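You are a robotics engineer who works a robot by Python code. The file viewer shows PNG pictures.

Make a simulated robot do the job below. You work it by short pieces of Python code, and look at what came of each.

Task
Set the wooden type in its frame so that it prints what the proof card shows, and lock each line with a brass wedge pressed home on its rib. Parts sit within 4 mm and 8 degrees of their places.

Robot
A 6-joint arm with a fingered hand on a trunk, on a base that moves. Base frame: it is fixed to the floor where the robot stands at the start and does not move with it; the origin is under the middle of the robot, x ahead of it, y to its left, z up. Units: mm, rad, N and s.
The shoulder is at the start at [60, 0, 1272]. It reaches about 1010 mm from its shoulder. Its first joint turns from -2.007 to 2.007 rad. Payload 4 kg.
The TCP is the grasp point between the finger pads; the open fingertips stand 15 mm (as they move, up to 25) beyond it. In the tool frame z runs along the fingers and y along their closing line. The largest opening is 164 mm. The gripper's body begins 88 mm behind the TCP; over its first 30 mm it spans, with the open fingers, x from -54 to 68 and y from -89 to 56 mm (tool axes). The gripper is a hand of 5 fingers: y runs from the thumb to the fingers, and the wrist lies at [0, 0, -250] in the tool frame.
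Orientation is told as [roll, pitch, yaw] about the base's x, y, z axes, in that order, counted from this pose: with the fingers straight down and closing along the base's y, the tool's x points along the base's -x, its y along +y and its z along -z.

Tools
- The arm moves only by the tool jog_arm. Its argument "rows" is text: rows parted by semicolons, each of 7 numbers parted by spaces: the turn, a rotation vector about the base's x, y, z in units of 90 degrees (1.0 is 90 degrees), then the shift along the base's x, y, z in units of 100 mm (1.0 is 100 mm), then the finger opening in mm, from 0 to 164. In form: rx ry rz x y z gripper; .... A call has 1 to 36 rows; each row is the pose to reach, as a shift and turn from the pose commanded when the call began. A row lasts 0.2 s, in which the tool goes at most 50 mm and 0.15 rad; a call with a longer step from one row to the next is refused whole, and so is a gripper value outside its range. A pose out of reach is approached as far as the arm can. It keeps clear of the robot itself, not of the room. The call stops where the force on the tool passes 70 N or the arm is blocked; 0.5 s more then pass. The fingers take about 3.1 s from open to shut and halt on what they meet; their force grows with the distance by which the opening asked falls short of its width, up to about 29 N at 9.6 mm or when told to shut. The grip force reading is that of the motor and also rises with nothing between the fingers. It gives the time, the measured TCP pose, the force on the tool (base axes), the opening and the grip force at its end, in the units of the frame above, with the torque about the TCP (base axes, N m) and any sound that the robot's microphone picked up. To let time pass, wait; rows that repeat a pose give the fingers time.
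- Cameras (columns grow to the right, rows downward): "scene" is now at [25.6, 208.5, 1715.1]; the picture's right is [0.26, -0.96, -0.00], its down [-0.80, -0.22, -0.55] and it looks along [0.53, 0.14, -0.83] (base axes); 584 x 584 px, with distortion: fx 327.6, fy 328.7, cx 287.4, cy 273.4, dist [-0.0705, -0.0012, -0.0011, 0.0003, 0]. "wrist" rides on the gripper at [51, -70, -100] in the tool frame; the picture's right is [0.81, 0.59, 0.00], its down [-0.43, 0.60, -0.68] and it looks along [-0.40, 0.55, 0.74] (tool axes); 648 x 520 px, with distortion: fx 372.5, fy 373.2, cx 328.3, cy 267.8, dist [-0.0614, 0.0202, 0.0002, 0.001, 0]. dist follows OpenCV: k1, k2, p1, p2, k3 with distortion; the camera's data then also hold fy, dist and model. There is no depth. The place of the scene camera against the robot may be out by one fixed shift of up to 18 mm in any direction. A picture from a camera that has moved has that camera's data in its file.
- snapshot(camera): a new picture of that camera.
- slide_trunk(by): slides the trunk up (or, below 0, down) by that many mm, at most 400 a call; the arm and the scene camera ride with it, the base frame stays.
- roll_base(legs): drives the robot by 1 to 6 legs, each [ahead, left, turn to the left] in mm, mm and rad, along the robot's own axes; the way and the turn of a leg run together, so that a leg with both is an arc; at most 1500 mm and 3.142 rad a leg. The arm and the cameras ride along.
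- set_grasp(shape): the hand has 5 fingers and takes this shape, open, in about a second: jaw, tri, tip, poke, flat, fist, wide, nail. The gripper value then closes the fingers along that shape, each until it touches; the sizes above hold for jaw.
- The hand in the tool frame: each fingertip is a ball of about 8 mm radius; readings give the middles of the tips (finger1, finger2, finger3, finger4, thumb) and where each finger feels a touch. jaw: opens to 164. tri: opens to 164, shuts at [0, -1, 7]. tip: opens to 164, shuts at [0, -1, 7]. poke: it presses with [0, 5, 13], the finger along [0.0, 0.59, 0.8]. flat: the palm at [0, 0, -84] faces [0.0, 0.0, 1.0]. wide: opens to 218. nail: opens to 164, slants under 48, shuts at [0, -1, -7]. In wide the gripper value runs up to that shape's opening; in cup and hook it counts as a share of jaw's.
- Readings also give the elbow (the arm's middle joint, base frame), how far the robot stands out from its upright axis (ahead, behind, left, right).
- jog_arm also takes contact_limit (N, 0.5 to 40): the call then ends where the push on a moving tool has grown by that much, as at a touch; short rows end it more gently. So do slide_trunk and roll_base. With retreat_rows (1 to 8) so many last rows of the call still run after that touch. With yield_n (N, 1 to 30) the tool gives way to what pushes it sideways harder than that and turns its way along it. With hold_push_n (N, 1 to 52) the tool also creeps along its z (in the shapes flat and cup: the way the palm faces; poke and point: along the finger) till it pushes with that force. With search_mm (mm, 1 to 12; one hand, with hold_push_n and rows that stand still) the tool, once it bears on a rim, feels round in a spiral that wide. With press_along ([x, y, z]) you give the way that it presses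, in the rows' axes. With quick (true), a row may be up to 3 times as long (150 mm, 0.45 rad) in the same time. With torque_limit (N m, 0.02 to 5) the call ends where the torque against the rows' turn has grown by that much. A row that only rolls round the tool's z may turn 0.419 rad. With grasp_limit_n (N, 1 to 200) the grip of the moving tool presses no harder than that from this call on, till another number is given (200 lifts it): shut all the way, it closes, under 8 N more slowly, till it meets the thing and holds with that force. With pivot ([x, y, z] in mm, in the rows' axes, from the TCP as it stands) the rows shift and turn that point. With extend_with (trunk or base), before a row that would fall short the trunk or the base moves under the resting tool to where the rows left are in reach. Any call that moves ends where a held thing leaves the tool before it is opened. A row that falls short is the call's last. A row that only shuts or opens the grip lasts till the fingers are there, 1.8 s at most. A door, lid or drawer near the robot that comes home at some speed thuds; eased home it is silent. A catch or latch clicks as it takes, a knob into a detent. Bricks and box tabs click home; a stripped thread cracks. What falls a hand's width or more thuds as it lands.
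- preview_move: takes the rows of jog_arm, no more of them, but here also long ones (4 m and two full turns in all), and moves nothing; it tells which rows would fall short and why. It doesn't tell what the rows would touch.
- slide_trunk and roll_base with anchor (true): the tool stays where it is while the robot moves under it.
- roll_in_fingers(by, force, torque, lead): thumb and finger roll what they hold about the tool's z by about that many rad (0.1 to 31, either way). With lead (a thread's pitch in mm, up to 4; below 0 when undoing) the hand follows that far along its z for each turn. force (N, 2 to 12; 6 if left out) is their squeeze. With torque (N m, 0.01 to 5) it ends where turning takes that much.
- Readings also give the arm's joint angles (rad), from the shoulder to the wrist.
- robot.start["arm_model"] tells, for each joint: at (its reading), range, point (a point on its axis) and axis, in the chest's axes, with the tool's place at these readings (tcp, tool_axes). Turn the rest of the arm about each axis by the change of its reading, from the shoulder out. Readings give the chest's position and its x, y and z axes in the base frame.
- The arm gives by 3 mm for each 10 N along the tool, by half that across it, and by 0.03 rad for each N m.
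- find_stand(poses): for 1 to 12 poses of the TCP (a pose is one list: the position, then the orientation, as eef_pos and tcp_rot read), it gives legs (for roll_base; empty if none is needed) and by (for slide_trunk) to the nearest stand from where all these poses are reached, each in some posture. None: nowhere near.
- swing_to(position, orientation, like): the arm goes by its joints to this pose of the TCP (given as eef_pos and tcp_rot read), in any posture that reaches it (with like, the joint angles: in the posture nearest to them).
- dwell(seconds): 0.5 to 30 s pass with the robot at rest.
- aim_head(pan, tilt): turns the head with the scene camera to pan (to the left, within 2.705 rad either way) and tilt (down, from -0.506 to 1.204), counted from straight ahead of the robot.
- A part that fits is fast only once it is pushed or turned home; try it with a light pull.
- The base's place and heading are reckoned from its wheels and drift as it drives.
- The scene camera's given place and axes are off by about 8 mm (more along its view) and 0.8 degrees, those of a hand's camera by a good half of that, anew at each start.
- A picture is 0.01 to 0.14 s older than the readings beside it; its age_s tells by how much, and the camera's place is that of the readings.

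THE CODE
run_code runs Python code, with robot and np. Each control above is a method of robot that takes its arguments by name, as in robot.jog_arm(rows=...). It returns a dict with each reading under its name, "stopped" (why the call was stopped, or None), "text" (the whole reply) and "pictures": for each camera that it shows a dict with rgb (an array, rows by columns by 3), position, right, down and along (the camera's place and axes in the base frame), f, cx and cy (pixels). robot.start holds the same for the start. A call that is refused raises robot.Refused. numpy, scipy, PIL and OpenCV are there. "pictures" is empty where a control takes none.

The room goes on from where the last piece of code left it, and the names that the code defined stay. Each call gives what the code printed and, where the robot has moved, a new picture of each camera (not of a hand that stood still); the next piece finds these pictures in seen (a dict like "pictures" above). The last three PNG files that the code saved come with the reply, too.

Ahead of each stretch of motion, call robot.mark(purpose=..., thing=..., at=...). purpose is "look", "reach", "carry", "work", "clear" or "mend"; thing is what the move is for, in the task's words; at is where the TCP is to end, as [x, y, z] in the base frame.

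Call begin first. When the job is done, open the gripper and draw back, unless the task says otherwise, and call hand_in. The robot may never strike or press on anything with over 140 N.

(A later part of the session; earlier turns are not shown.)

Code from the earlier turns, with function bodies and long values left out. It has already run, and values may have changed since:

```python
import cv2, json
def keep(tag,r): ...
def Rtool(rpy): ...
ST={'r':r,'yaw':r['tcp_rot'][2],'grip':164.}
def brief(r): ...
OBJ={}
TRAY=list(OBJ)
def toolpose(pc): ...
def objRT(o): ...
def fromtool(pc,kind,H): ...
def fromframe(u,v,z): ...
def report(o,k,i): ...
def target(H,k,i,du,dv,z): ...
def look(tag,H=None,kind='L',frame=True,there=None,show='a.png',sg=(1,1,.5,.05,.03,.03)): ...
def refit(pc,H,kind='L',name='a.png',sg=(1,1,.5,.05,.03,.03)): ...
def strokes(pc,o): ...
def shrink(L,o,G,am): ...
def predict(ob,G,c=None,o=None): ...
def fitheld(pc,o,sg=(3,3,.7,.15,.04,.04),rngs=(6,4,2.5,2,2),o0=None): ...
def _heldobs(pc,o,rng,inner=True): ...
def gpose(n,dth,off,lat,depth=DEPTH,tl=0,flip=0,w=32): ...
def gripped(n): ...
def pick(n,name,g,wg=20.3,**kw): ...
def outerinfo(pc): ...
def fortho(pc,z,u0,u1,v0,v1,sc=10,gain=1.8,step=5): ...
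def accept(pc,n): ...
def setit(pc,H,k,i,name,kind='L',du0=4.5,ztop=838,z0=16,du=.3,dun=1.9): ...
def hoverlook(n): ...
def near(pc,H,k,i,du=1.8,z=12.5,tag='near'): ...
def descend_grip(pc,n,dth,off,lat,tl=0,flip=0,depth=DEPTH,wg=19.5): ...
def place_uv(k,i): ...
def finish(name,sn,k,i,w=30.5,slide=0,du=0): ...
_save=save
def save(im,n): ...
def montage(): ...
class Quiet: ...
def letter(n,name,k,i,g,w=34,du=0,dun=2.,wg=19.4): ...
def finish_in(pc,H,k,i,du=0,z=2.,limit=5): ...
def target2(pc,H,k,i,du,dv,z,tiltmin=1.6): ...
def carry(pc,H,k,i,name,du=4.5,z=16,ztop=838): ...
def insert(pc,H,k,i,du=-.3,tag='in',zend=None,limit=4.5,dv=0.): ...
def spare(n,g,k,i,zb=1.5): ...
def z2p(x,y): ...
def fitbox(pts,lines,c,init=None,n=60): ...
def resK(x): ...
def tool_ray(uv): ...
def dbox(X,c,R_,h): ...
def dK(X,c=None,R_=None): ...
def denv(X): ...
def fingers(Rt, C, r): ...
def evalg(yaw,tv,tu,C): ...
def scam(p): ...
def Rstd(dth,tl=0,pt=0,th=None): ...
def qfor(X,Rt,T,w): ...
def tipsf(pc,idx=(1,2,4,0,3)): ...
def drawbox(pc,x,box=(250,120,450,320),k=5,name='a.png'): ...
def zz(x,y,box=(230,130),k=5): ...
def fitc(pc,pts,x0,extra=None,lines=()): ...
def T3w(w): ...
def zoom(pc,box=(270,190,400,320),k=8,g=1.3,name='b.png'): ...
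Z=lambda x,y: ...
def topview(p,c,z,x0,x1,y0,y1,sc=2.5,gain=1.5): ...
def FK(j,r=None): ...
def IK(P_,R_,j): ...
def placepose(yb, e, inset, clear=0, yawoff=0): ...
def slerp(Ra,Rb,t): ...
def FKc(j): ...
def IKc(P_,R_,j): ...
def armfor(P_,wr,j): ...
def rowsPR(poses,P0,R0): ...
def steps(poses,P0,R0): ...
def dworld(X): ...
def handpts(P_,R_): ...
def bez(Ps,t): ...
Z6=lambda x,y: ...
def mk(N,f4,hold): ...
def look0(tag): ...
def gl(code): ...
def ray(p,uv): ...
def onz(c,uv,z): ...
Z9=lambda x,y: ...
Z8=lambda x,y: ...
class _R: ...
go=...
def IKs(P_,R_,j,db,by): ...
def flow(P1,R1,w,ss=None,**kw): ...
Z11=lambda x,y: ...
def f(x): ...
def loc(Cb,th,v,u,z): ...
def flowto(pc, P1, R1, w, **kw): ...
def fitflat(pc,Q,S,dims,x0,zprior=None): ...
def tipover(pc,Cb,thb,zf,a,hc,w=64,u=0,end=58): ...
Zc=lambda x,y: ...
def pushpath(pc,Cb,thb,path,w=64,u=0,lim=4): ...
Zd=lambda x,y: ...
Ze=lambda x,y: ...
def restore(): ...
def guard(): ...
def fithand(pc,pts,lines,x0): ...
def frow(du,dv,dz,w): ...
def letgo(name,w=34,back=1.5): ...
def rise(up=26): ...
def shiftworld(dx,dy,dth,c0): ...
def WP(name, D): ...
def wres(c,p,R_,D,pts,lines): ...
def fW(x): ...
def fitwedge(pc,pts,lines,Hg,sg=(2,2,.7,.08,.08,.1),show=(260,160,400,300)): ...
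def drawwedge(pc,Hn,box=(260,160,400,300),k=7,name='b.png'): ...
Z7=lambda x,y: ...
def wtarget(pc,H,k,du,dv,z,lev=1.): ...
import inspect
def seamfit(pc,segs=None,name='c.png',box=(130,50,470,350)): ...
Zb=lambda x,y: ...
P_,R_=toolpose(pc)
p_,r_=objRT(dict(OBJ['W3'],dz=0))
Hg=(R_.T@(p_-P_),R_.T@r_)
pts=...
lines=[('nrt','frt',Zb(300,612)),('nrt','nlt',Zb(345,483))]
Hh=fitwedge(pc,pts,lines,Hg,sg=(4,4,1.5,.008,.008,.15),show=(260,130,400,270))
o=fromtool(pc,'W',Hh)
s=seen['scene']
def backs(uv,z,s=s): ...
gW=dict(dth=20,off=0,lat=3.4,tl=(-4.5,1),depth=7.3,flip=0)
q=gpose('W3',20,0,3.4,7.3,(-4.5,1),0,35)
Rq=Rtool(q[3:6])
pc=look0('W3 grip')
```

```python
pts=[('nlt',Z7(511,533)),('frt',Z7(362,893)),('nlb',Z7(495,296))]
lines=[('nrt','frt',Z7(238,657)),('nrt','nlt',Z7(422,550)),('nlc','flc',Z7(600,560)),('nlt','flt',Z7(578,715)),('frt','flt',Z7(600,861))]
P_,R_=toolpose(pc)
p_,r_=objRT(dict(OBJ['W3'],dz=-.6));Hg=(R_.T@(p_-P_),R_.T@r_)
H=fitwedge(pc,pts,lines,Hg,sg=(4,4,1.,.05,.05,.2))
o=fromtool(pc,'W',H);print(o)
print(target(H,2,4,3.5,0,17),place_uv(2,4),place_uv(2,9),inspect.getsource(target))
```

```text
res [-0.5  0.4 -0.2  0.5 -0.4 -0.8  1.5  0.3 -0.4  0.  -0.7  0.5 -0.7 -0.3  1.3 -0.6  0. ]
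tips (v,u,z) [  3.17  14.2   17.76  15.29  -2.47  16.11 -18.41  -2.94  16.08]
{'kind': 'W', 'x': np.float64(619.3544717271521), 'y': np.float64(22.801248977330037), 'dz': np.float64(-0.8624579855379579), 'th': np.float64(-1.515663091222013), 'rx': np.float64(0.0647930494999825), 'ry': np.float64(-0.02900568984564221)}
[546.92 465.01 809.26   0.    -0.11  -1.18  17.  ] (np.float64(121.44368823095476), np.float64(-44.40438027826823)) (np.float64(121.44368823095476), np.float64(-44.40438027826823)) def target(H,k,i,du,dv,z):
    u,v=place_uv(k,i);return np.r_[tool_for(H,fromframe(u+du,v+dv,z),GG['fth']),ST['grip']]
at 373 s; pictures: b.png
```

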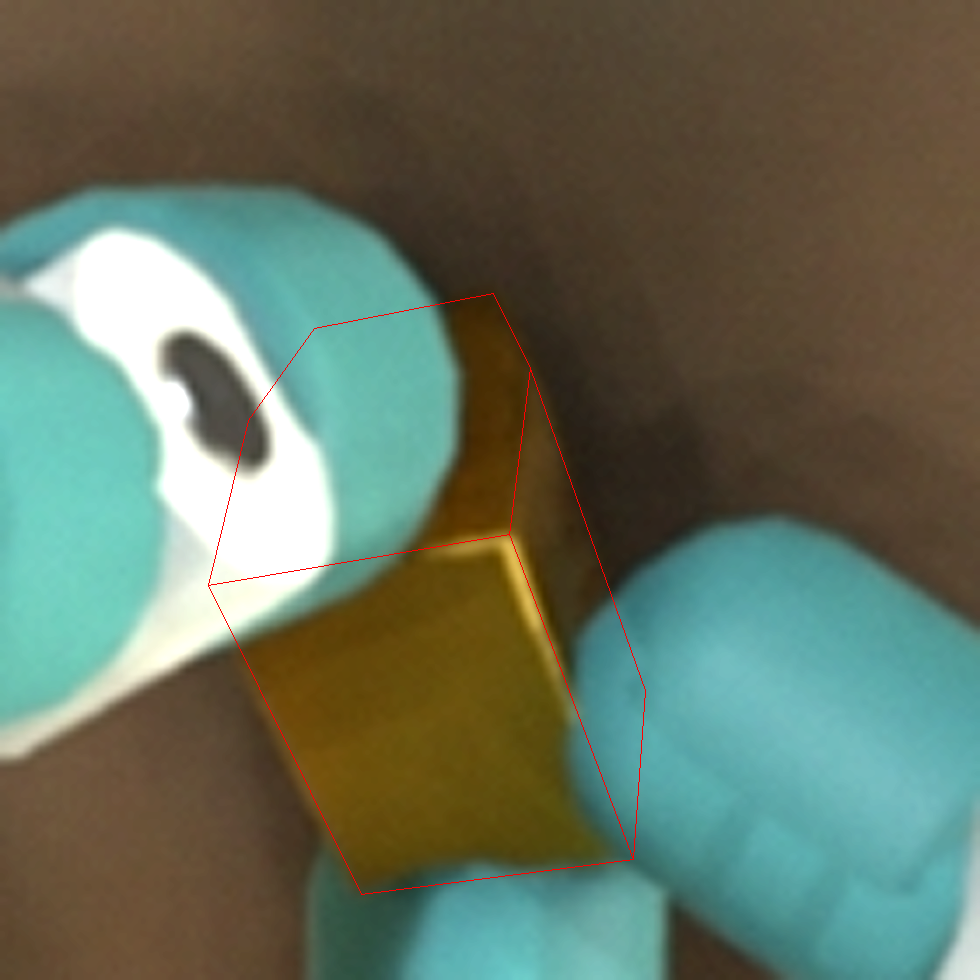

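```python
if 'W3' in TRAY: TRAY.remove('W3')
r=carry(pc,H,2,4,'brass wedge',du=4.,ztop=838,z=17)
def lookf(tag):
    try: pc,obs=look(tag)
    except ValueError:
        pc=look0(tag);pc['frame']=True;pc['e'][:3]=.5*(np.array(pc['r']['eef_pos'])-toolpose(pc)[0]);pc['e'][2]+=1.
    seamfit(pc);return pc
pc=lookf('W3 over')
zoom(pc,(260,160,400,300),7,1.8,'a.png');drawwedge(pc,H)
```

```text
t 377.3 pos [548.6, 467.3, 804.2] rot [-0.002, -0.109, -1.151] F [-0.2, 0.1, -0.2] w 22.1 gf 15.7 stop None
    touch: [-, [1.9, 8.1, 4.1], [-10.0, 11.4, 6.1], -, [-1.9, -12.1, 5.7]]
    joints allow a turn about the tool's z of: [2.443, -3.491]
   aim [546.87 465.39 809.27] [   -3.28  -114.81 -1147.3 ] tips [[100.2, -31.4, -0.2], [8.2, 10.6, 4.4], [-10.9, 15.7, 6.1], [-0.3, -16.0, 5.2]]
e [-0.24  0.02 -0.39] [-0.06 -0.    0.  ] tool [548.89 466.43 804.82] [    0.21  -108.32 -1150.52] sd [0.6  0.36 0.59]
33 shift [ 0.46  0.   -0.05 -0.11  0.09  0.12] rms 0.2885061231035279 tool [549.35 466.43 804.77]
at 377 s; pictures: scene, wrist, c.png, a.png, b.png
```

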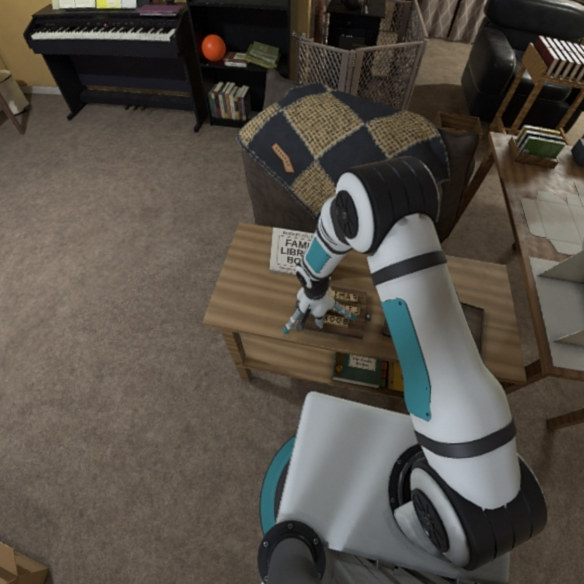

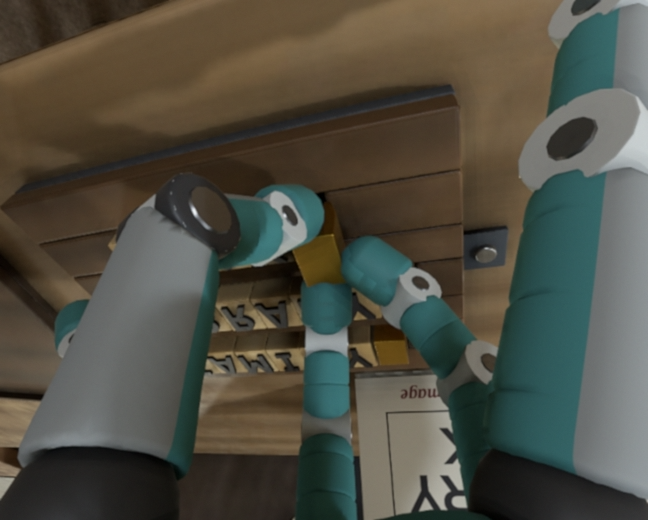

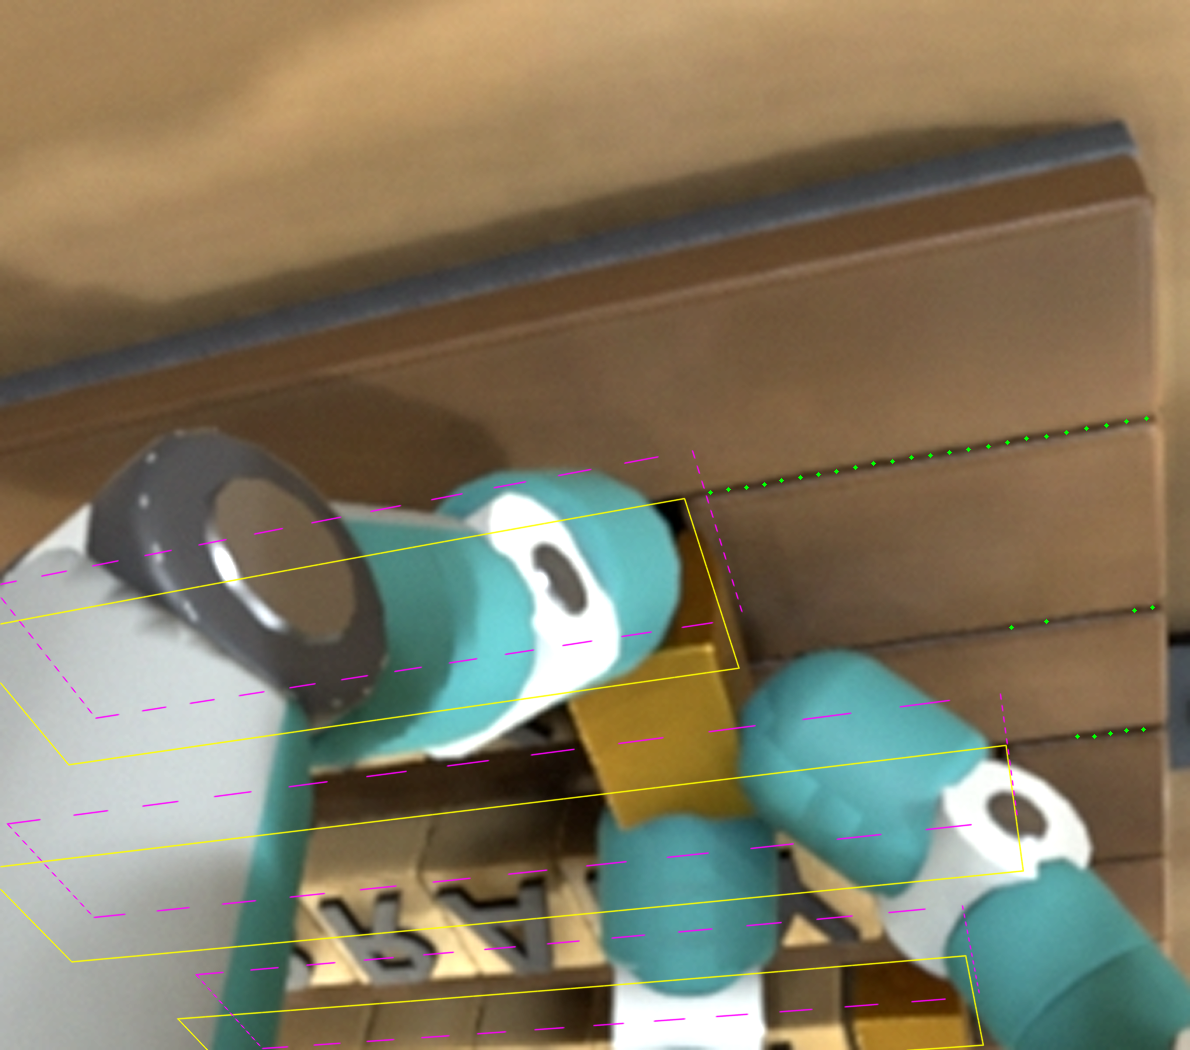

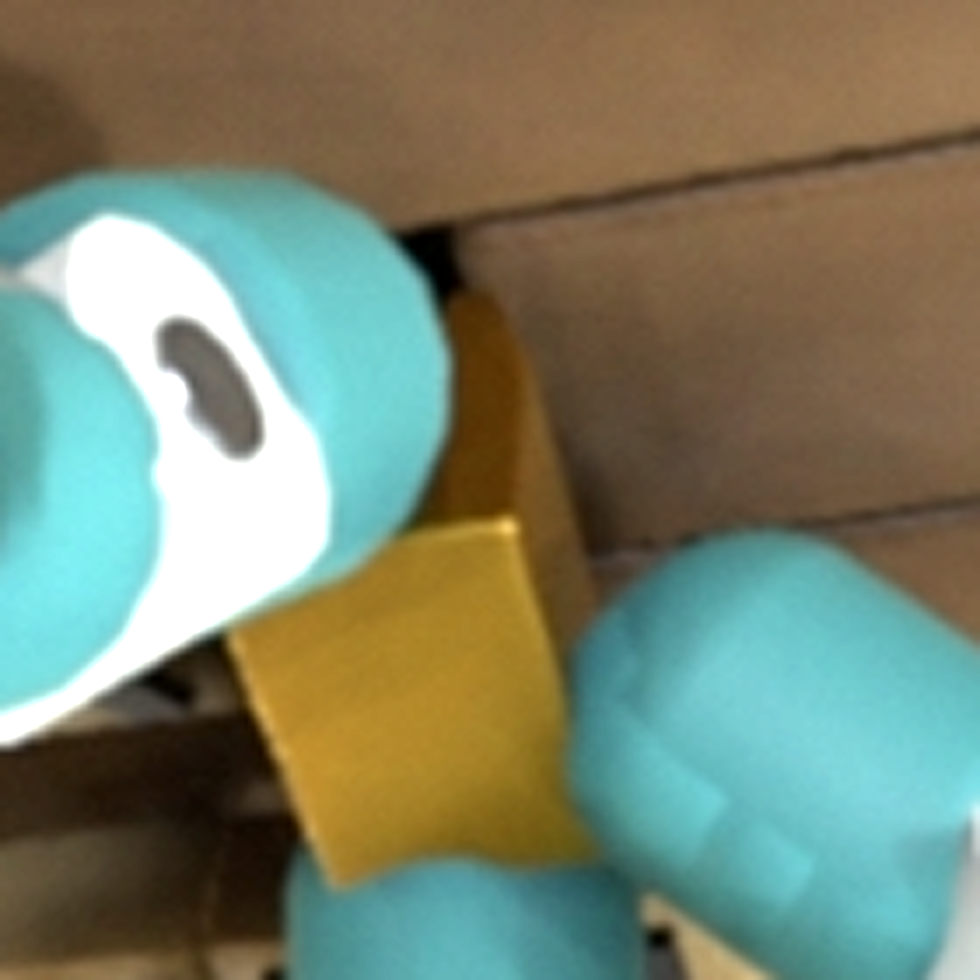

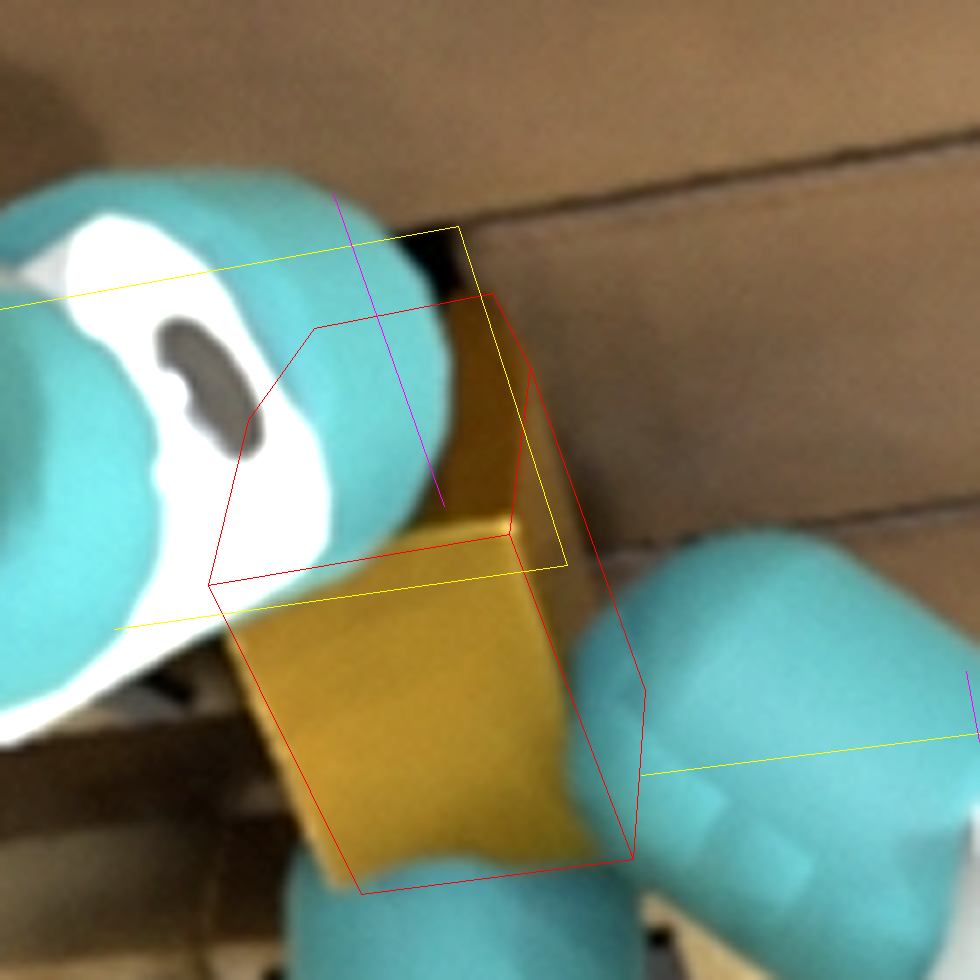

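```python
pts=[('nlt',Z7(514,519)),('frt',Z7(338,889)),('nlb',Z7(490,290))]
lines=[('nrt','frt',Z7(226,635)),('nrt','nlt',Z7(400,536)),('nlc','flc',Z7(597,590)),('nlt','flt',Z7(568,690)),('frt','flt',Z7(590,861))]
H=fitwedge(pc,pts,lines,H)
o=fromtool(pc,'W',H);report(o,2,4);print(tipsf(pc))
```

```text
res [-0.5  0.2  0.3  0.4 -0.1 -0.6  1.8 -0.1 -0.4 -0.9 -0.1 -0.3 -0.4  0.5 -0.3 -0.3 -0.5]
tips (v,u,z) [  3.69  14.28  15.75  15.51  -1.66  15.57 -17.87  -3.49  16.08]
bottom: du 4.35 dv 1.95 z 12.87  dth -0.77 tilt -0.93 -1.40
[[ 140.3   -38.95   28.45]
 [ 124.21  -27.34   28.83]
 [ 122.83  -60.75   28.57]
 [ 211.21 -111.     23.07]
 [  25.64  -42.24   45.  ]]
at 377 s; pictures: b.png
```

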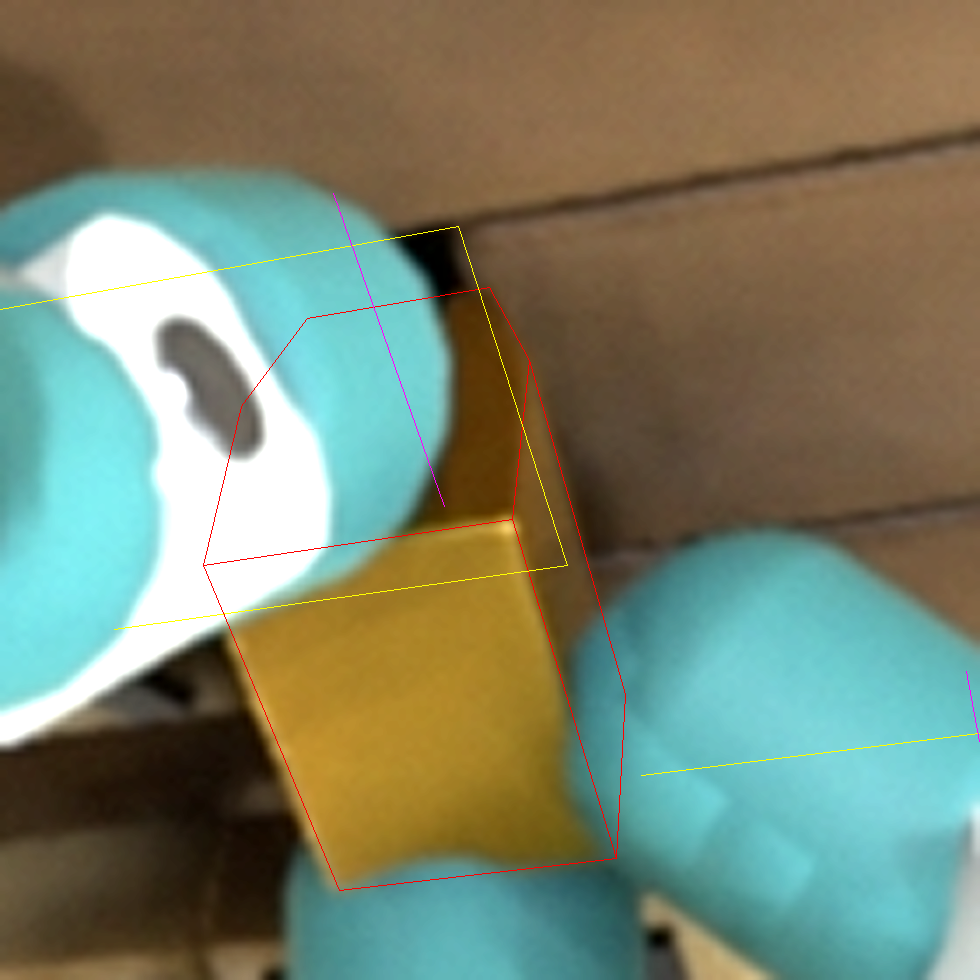

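```python
q0,q1=wtarget(pc,H,2,.7,.1,11.6,.85)
m=q1.copy();m[2]=q0[2]-.3;m[:2]=q0[:2]+.75*(q1-q0)[:2]
r=go([m,q1],q0,'W3 low',contact_limit=3)
pc=lookf('W3 low')
o=fromtool(pc,'W',H);report(o,2,4);drawwedge(pc,H)
```

```text
t 378.2 pos [545.8, 461.8, 805.9] rot [-0.016, -0.095, -1.132] F [-0.3, -0.8, -1.6] w 22.1 gf 15.8 stop None
    touch: [-, [1.9, 9.9, 4.8], [-8.1, 11.0, 5.8], -, [-1.9, -12.1, 6.1]]
    joints allow a turn about the tool's z of: [2.618, -3.316]
   aim [548.1  462.35 803.62] [  -13.21   -87.26 -1135.69] tips [[100.2, -31.4, -0.2], [7.5, 12.3, 3.8], [-10.9, 15.7, 6.1], [-0.4, -16.4, 5.8]]
e [-1.19 -0.41 -0.4 ] [-0.02  0.    0.01] tool [547.   461.99 806.35] [  -14.44   -92.61 -1132.05] sd [0.6  0.23 0.59]
40 shift [ 0.54  0.   -0.48 -0.27  0.25  0.24] rms 0.31763539289498854 tool [547.54 461.99 805.87]
bottom: du 0.27 dv -0.45 z 13.86  dth 0.22 tilt -0.46 -0.26
at 378 s; pictures: scene, wrist, c.png, b.png
```

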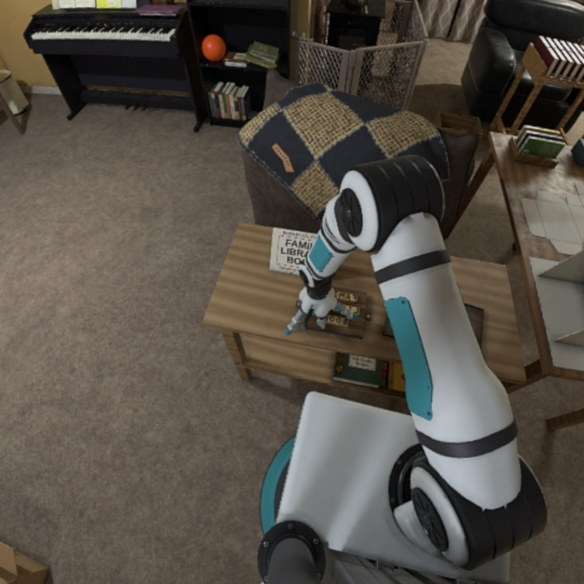

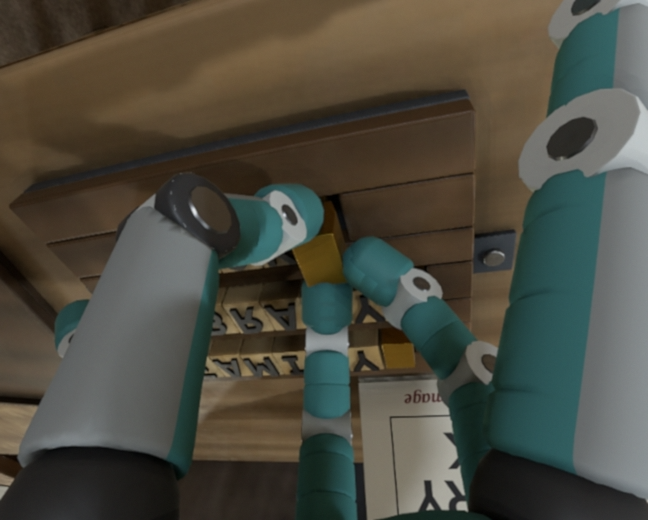

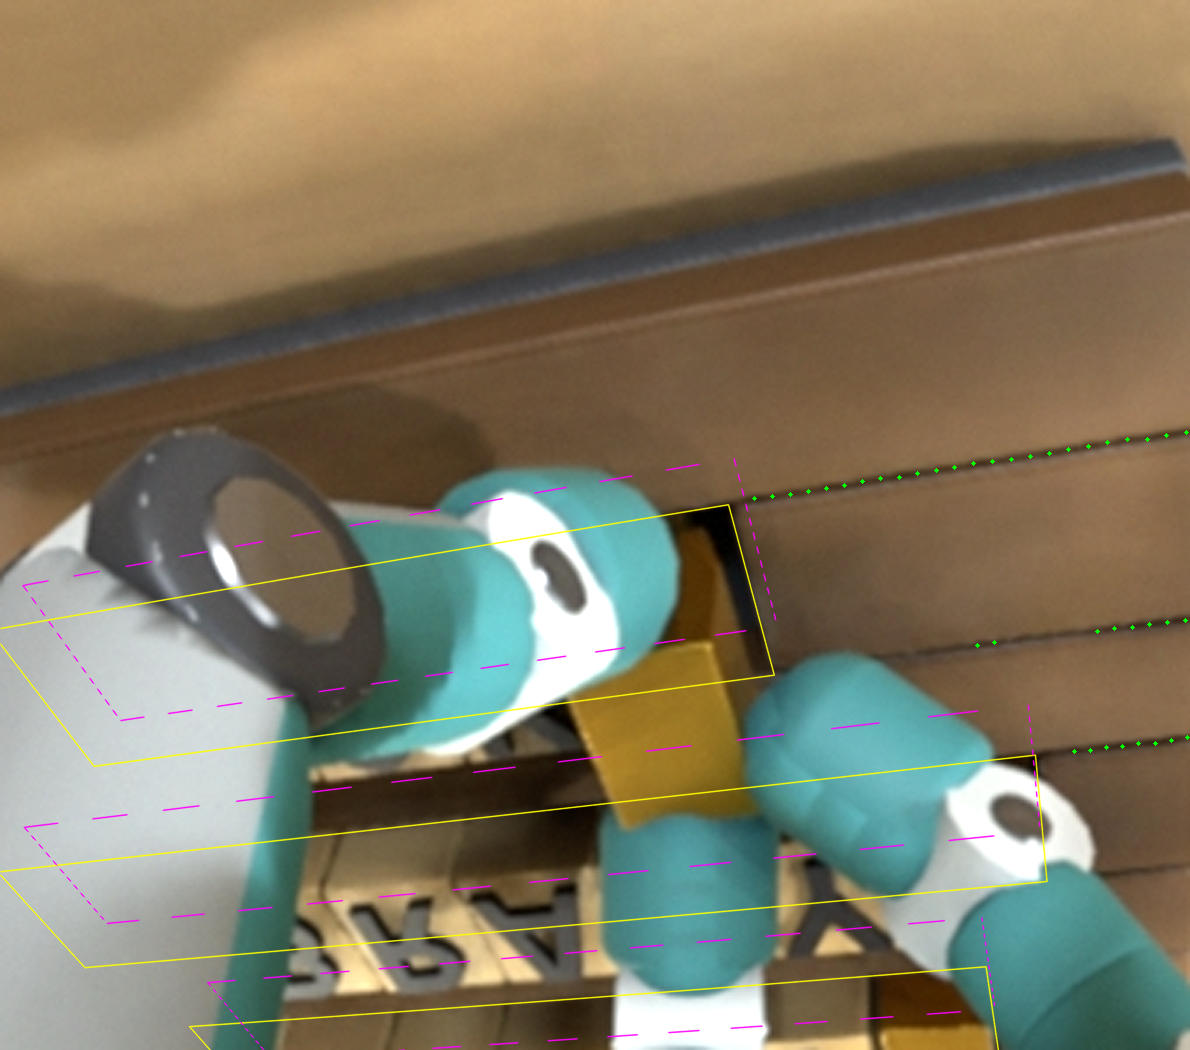

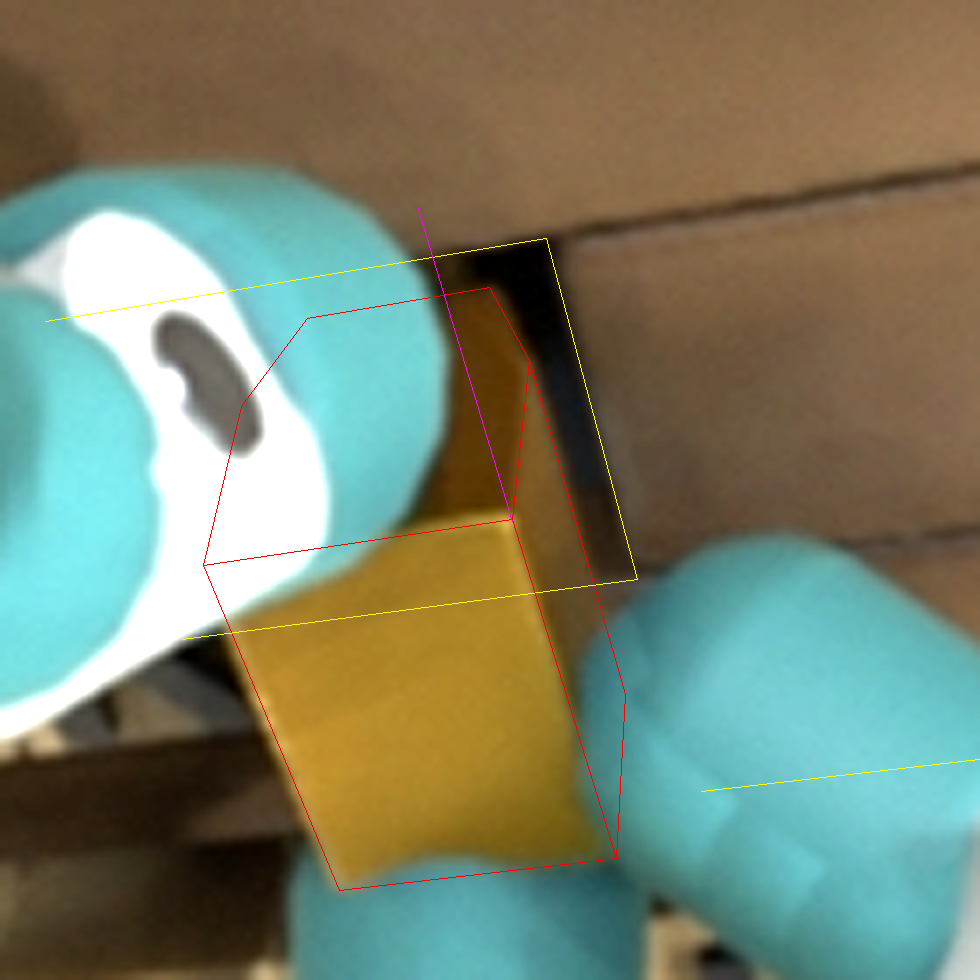

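```python
r=robot.jog_arm(rows='; '.join([frow(.6,.25,-2.5,17),frow(.7,.2,-6.5,17),frow(.7,.2,-10.6,17)]),contact_limit=4.5);ST['r']=r;keep('W3 in',r);brief(r)
pc=lookf('W3 in')
o=fromtool(pc,'W',H);report(o,2,4);drawwedge(pc,H);print(tipsf(pc))
```

```text
t 379.3 pos [547.1, 464.1, 795.3] rot [-0.016, -0.095, -1.134] F [2.3, -0.1, -0.6] w 22.3 gf 15.3 stop None
    touch: [-, [1.7, 9.5, 4.6], [-9.0, 10.9, 6.1], -, [-1.8, -11.7, 6.8]]
    joints allow a turn about the tool's z of: [2.618, -3.316]
38 shift [ 0.24  0.   -0.46 -0.06  0.24 -0.04] rms 0.34865625529636957 tool [547.77 463.47 796.44]
bottom: du 1.74 dv -0.15 z 4.44  dth 0.24 tilt -0.45 -0.24
[[ 138.39  -39.81   18.84]
 [ 121.47  -29.83   21.6 ]
 [ 119.46  -62.79   19.89]
 [ 207.28 -114.35   16.81]
 [  22.76  -41.95   35.61]]
at 379 s; pictures: scene, wrist, c.png, b.png
```

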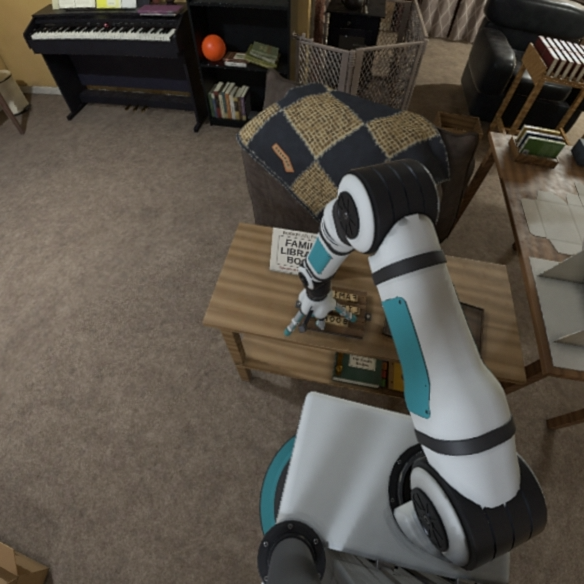

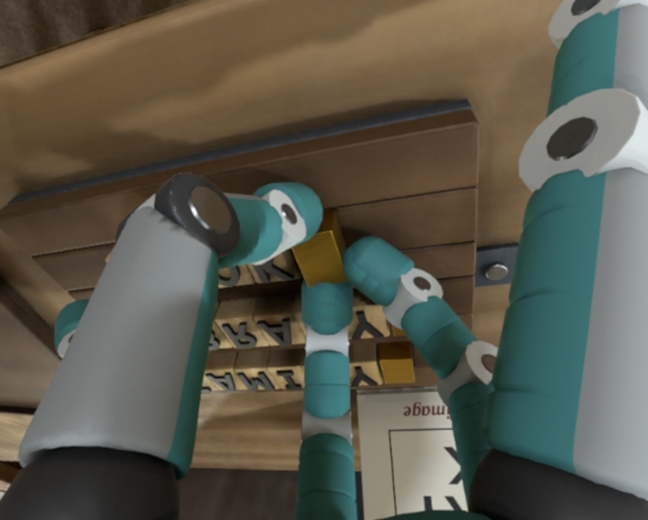

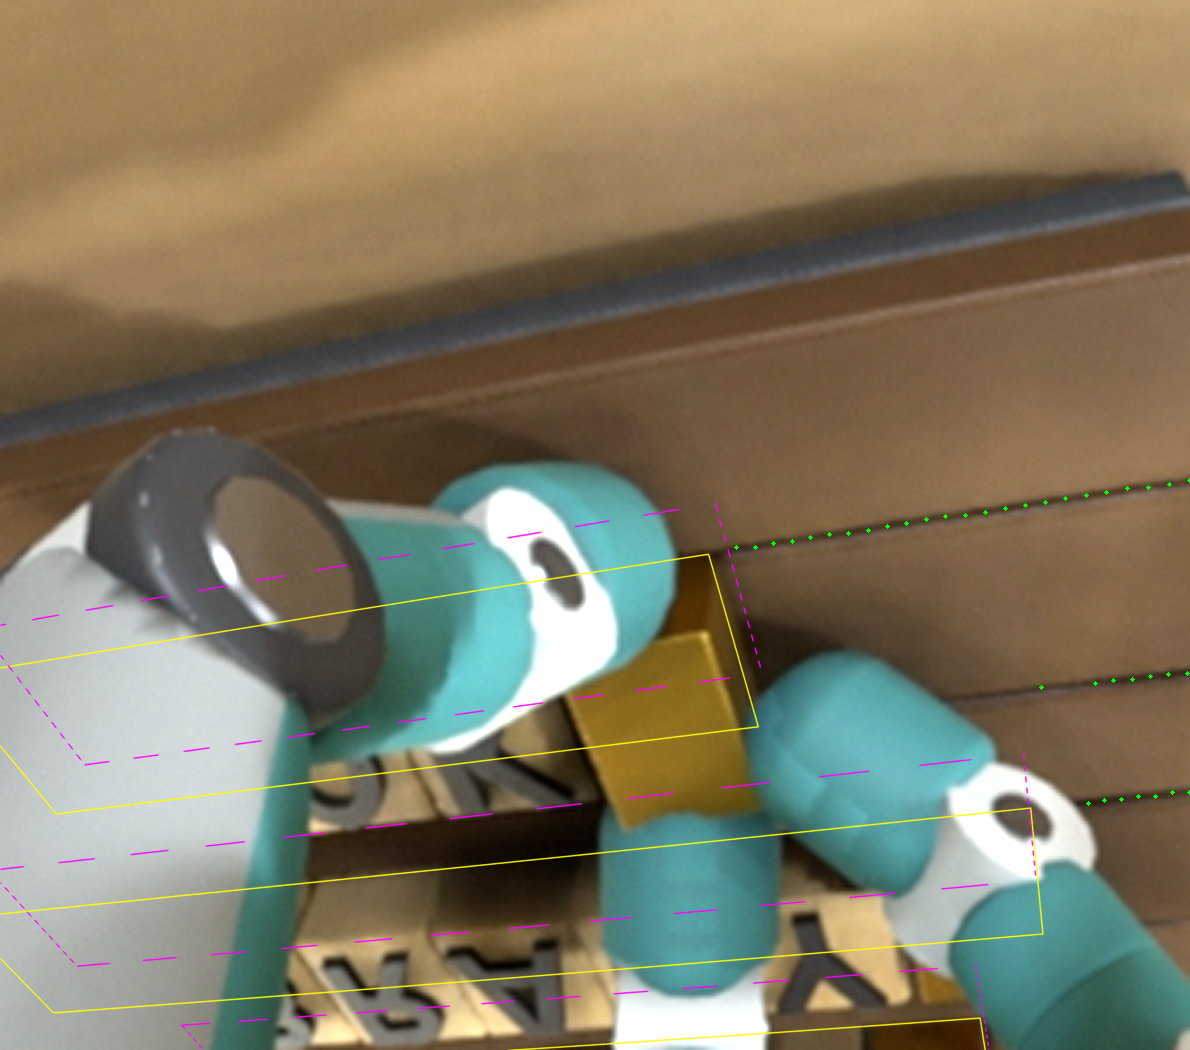

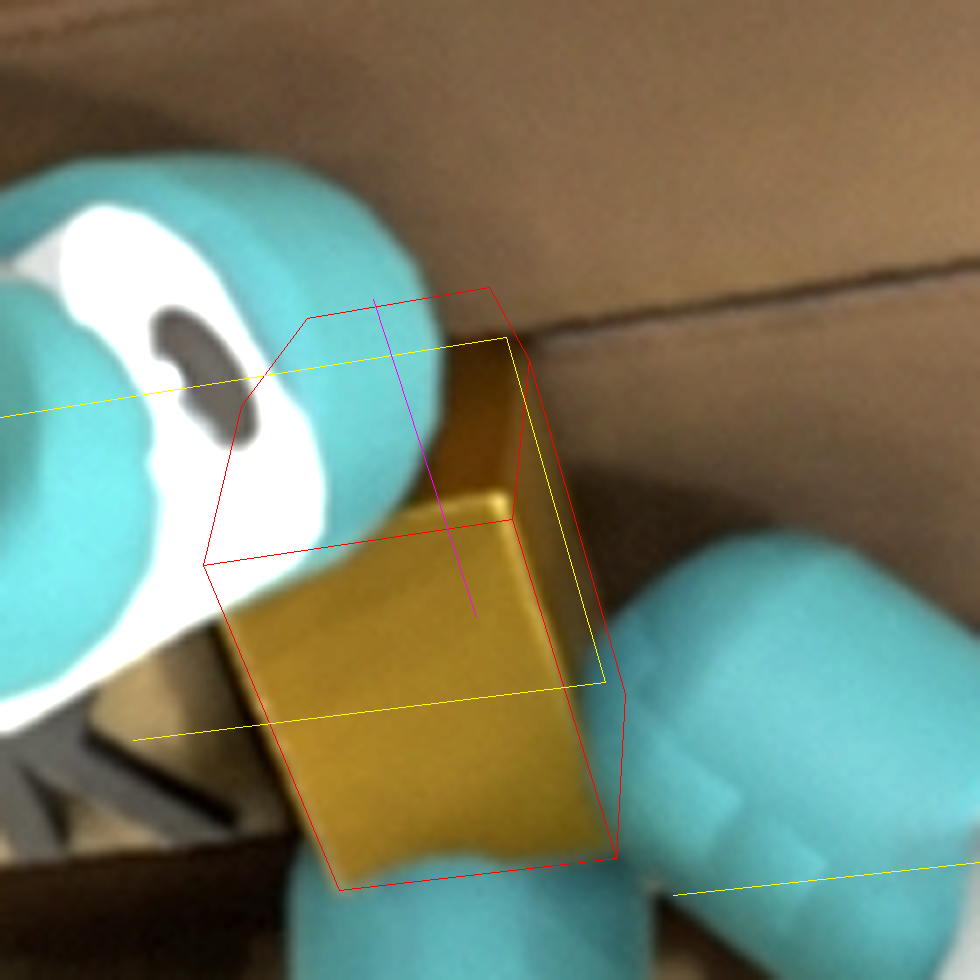

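```python
zoom(pc,(260,160,400,300),7,1.8,'a.png')
pts=[('nlt',Z7(506,491)),('frt',Z7(343,891))]
lines=[('nrt','frt',Z7(219,615)),('nrt','nlt',Z7(400,511)),('nlt','flt',Z7(578,700)),('frt','flt',Z7(610,856))]
H3=fitwedge(pc,pts,lines,H,sg=(2,2,1,.1,.1,.1))
o=fromtool(pc,'W',H3);report(o,2,4)
```

```text
res [-0.2  0.2  0.1  0.6  1.2 -0.1 -1.   0.9 -0.4  0.1  1.2 -0.1 -0.5  0.3]
tips (v,u,z) [  6.81  14.39  13.26  16.31  -2.92  15.12 -16.75  -3.76  15.09]
bottom: du 2.03 dv -1.02 z 5.59  dth 2.00 tilt -1.11 -3.04
at 379 s; pictures: a.png, b.png
```

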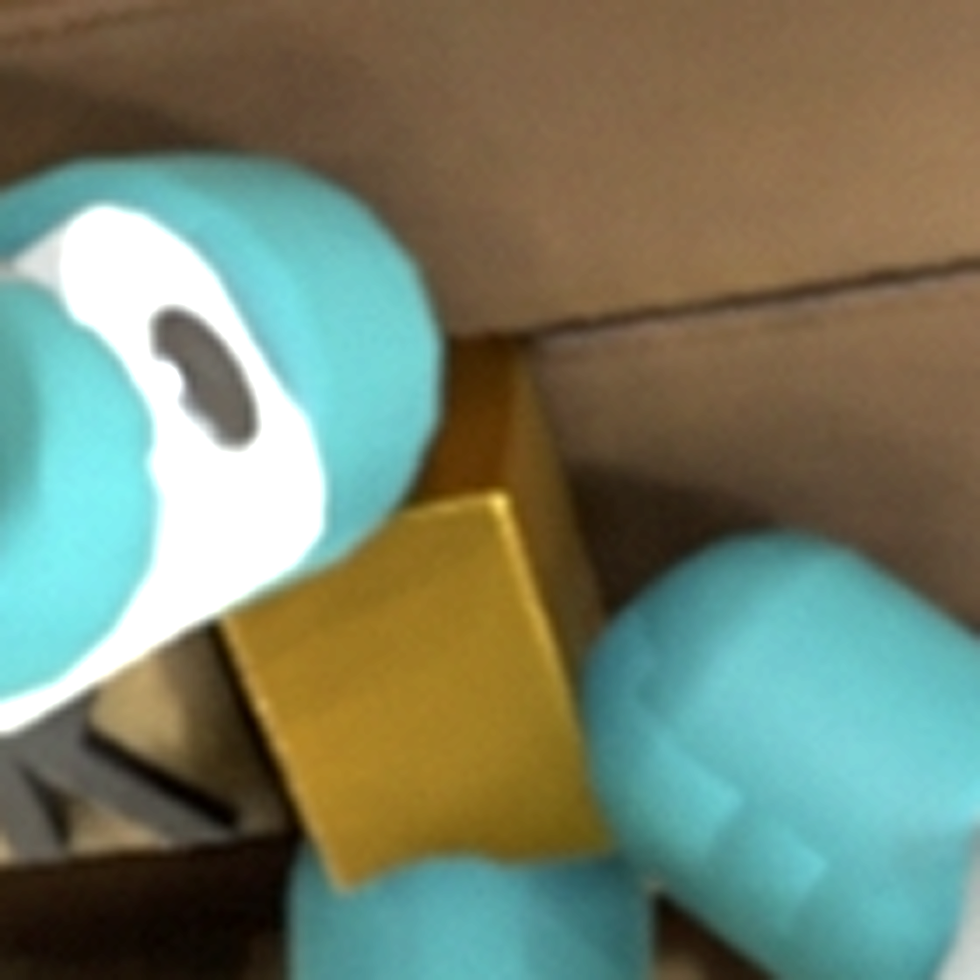

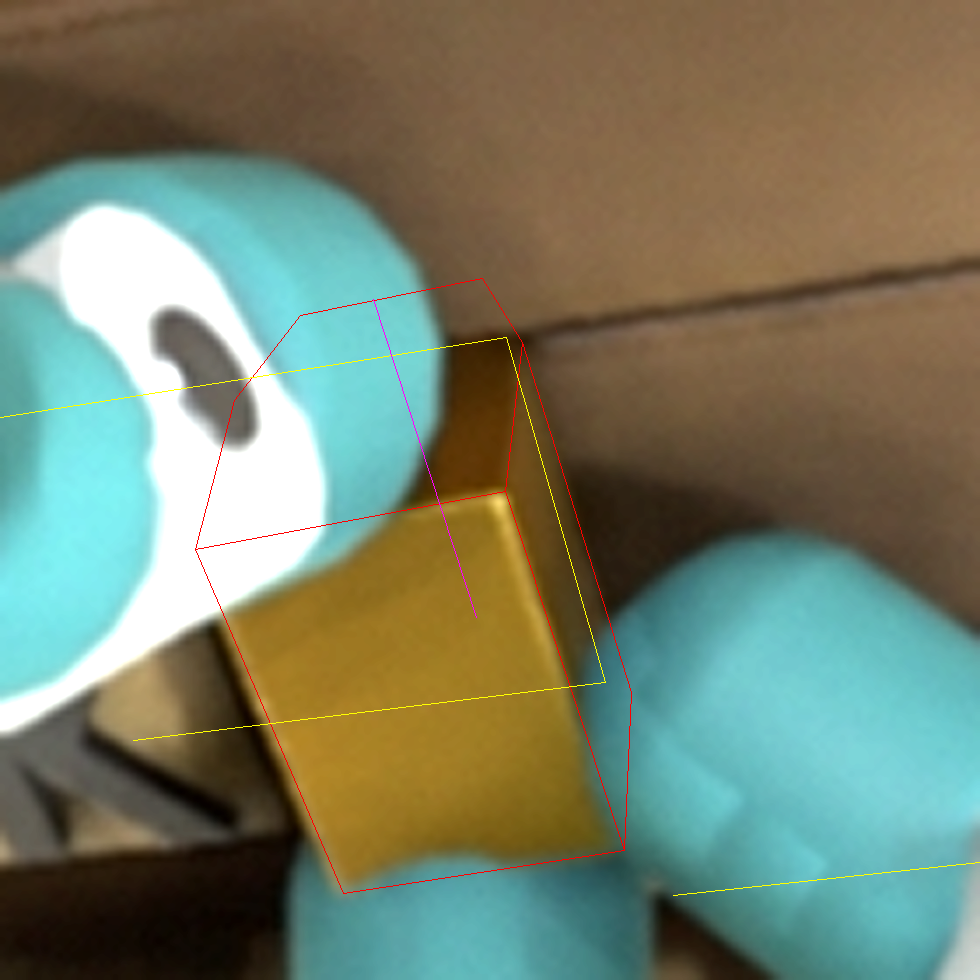

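```python
r=robot.jog_arm(rows='; '.join([frow(-.5,.8,-.5,17),frow(-.7,1.0,-1.5,17)]),contact_limit=4.5);ST['r']=r;keep('W3 in2',r);brief(r)
r=letgo('brass wedge',w=34,back=1.3)
pc=lookf('W3 open');zoom(pc,(260,160,400,300),7,1.8,'a.png');print(tipsf(pc))
```

```text
t 380.2 pos [547.3, 462.1, 793.9] rot [-0.016, -0.095, -1.132] F [1.4, 1.0, 0.5] w 22.3 gf 16.4 stop None
    touch: [-, [2.3, 10.3, 5.3], [-9.4, 11.1, 6.7], -, [-2.2, -11.9, 5.5]]
    joints allow a turn about the tool's z of: [2.618, -3.316]
t 381.9 pos [546.5, 460.3, 795.8] rot [-0.016, -0.095, -1.132] F [0.1, 0.1, 0.5] w 32.0 gf 0.2 stop None
    touch: [-, [16.5, 13.5, 14.2], -, -, -]
    joints allow a turn about the tool's z of: [2.618, -3.316]
[[106.4, -34.6, -3.9], [14.0, 19.5, 5.3], [-14.3, 20.0, 6.8], [-105.9, -34.7, -4.9], [-0.2, -23.5, 6.7]]
e [-0.68 -1.17 -0.19] [-0.04 -0.   -0.  ] tool [547.24 460.39 796.22] [  -15.85   -93.64 -1131.79] sd [0.6  0.3  0.59]
34 shift [ 0.35  0.    0.39  0.07 -0.07 -0.04] rms 0.27679125246553 tool [547.59 460.39 796.61]
[[ 143.12  -35.21   18.67]
 [ 117.04  -24.17   19.81]
 [ 113.85  -69.79   19.27]
 [ 209.11 -120.01   20.04]
 [  13.15  -41.04   40.88]]
at 382 s; pictures: scene, wrist, c.png, a.png
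```

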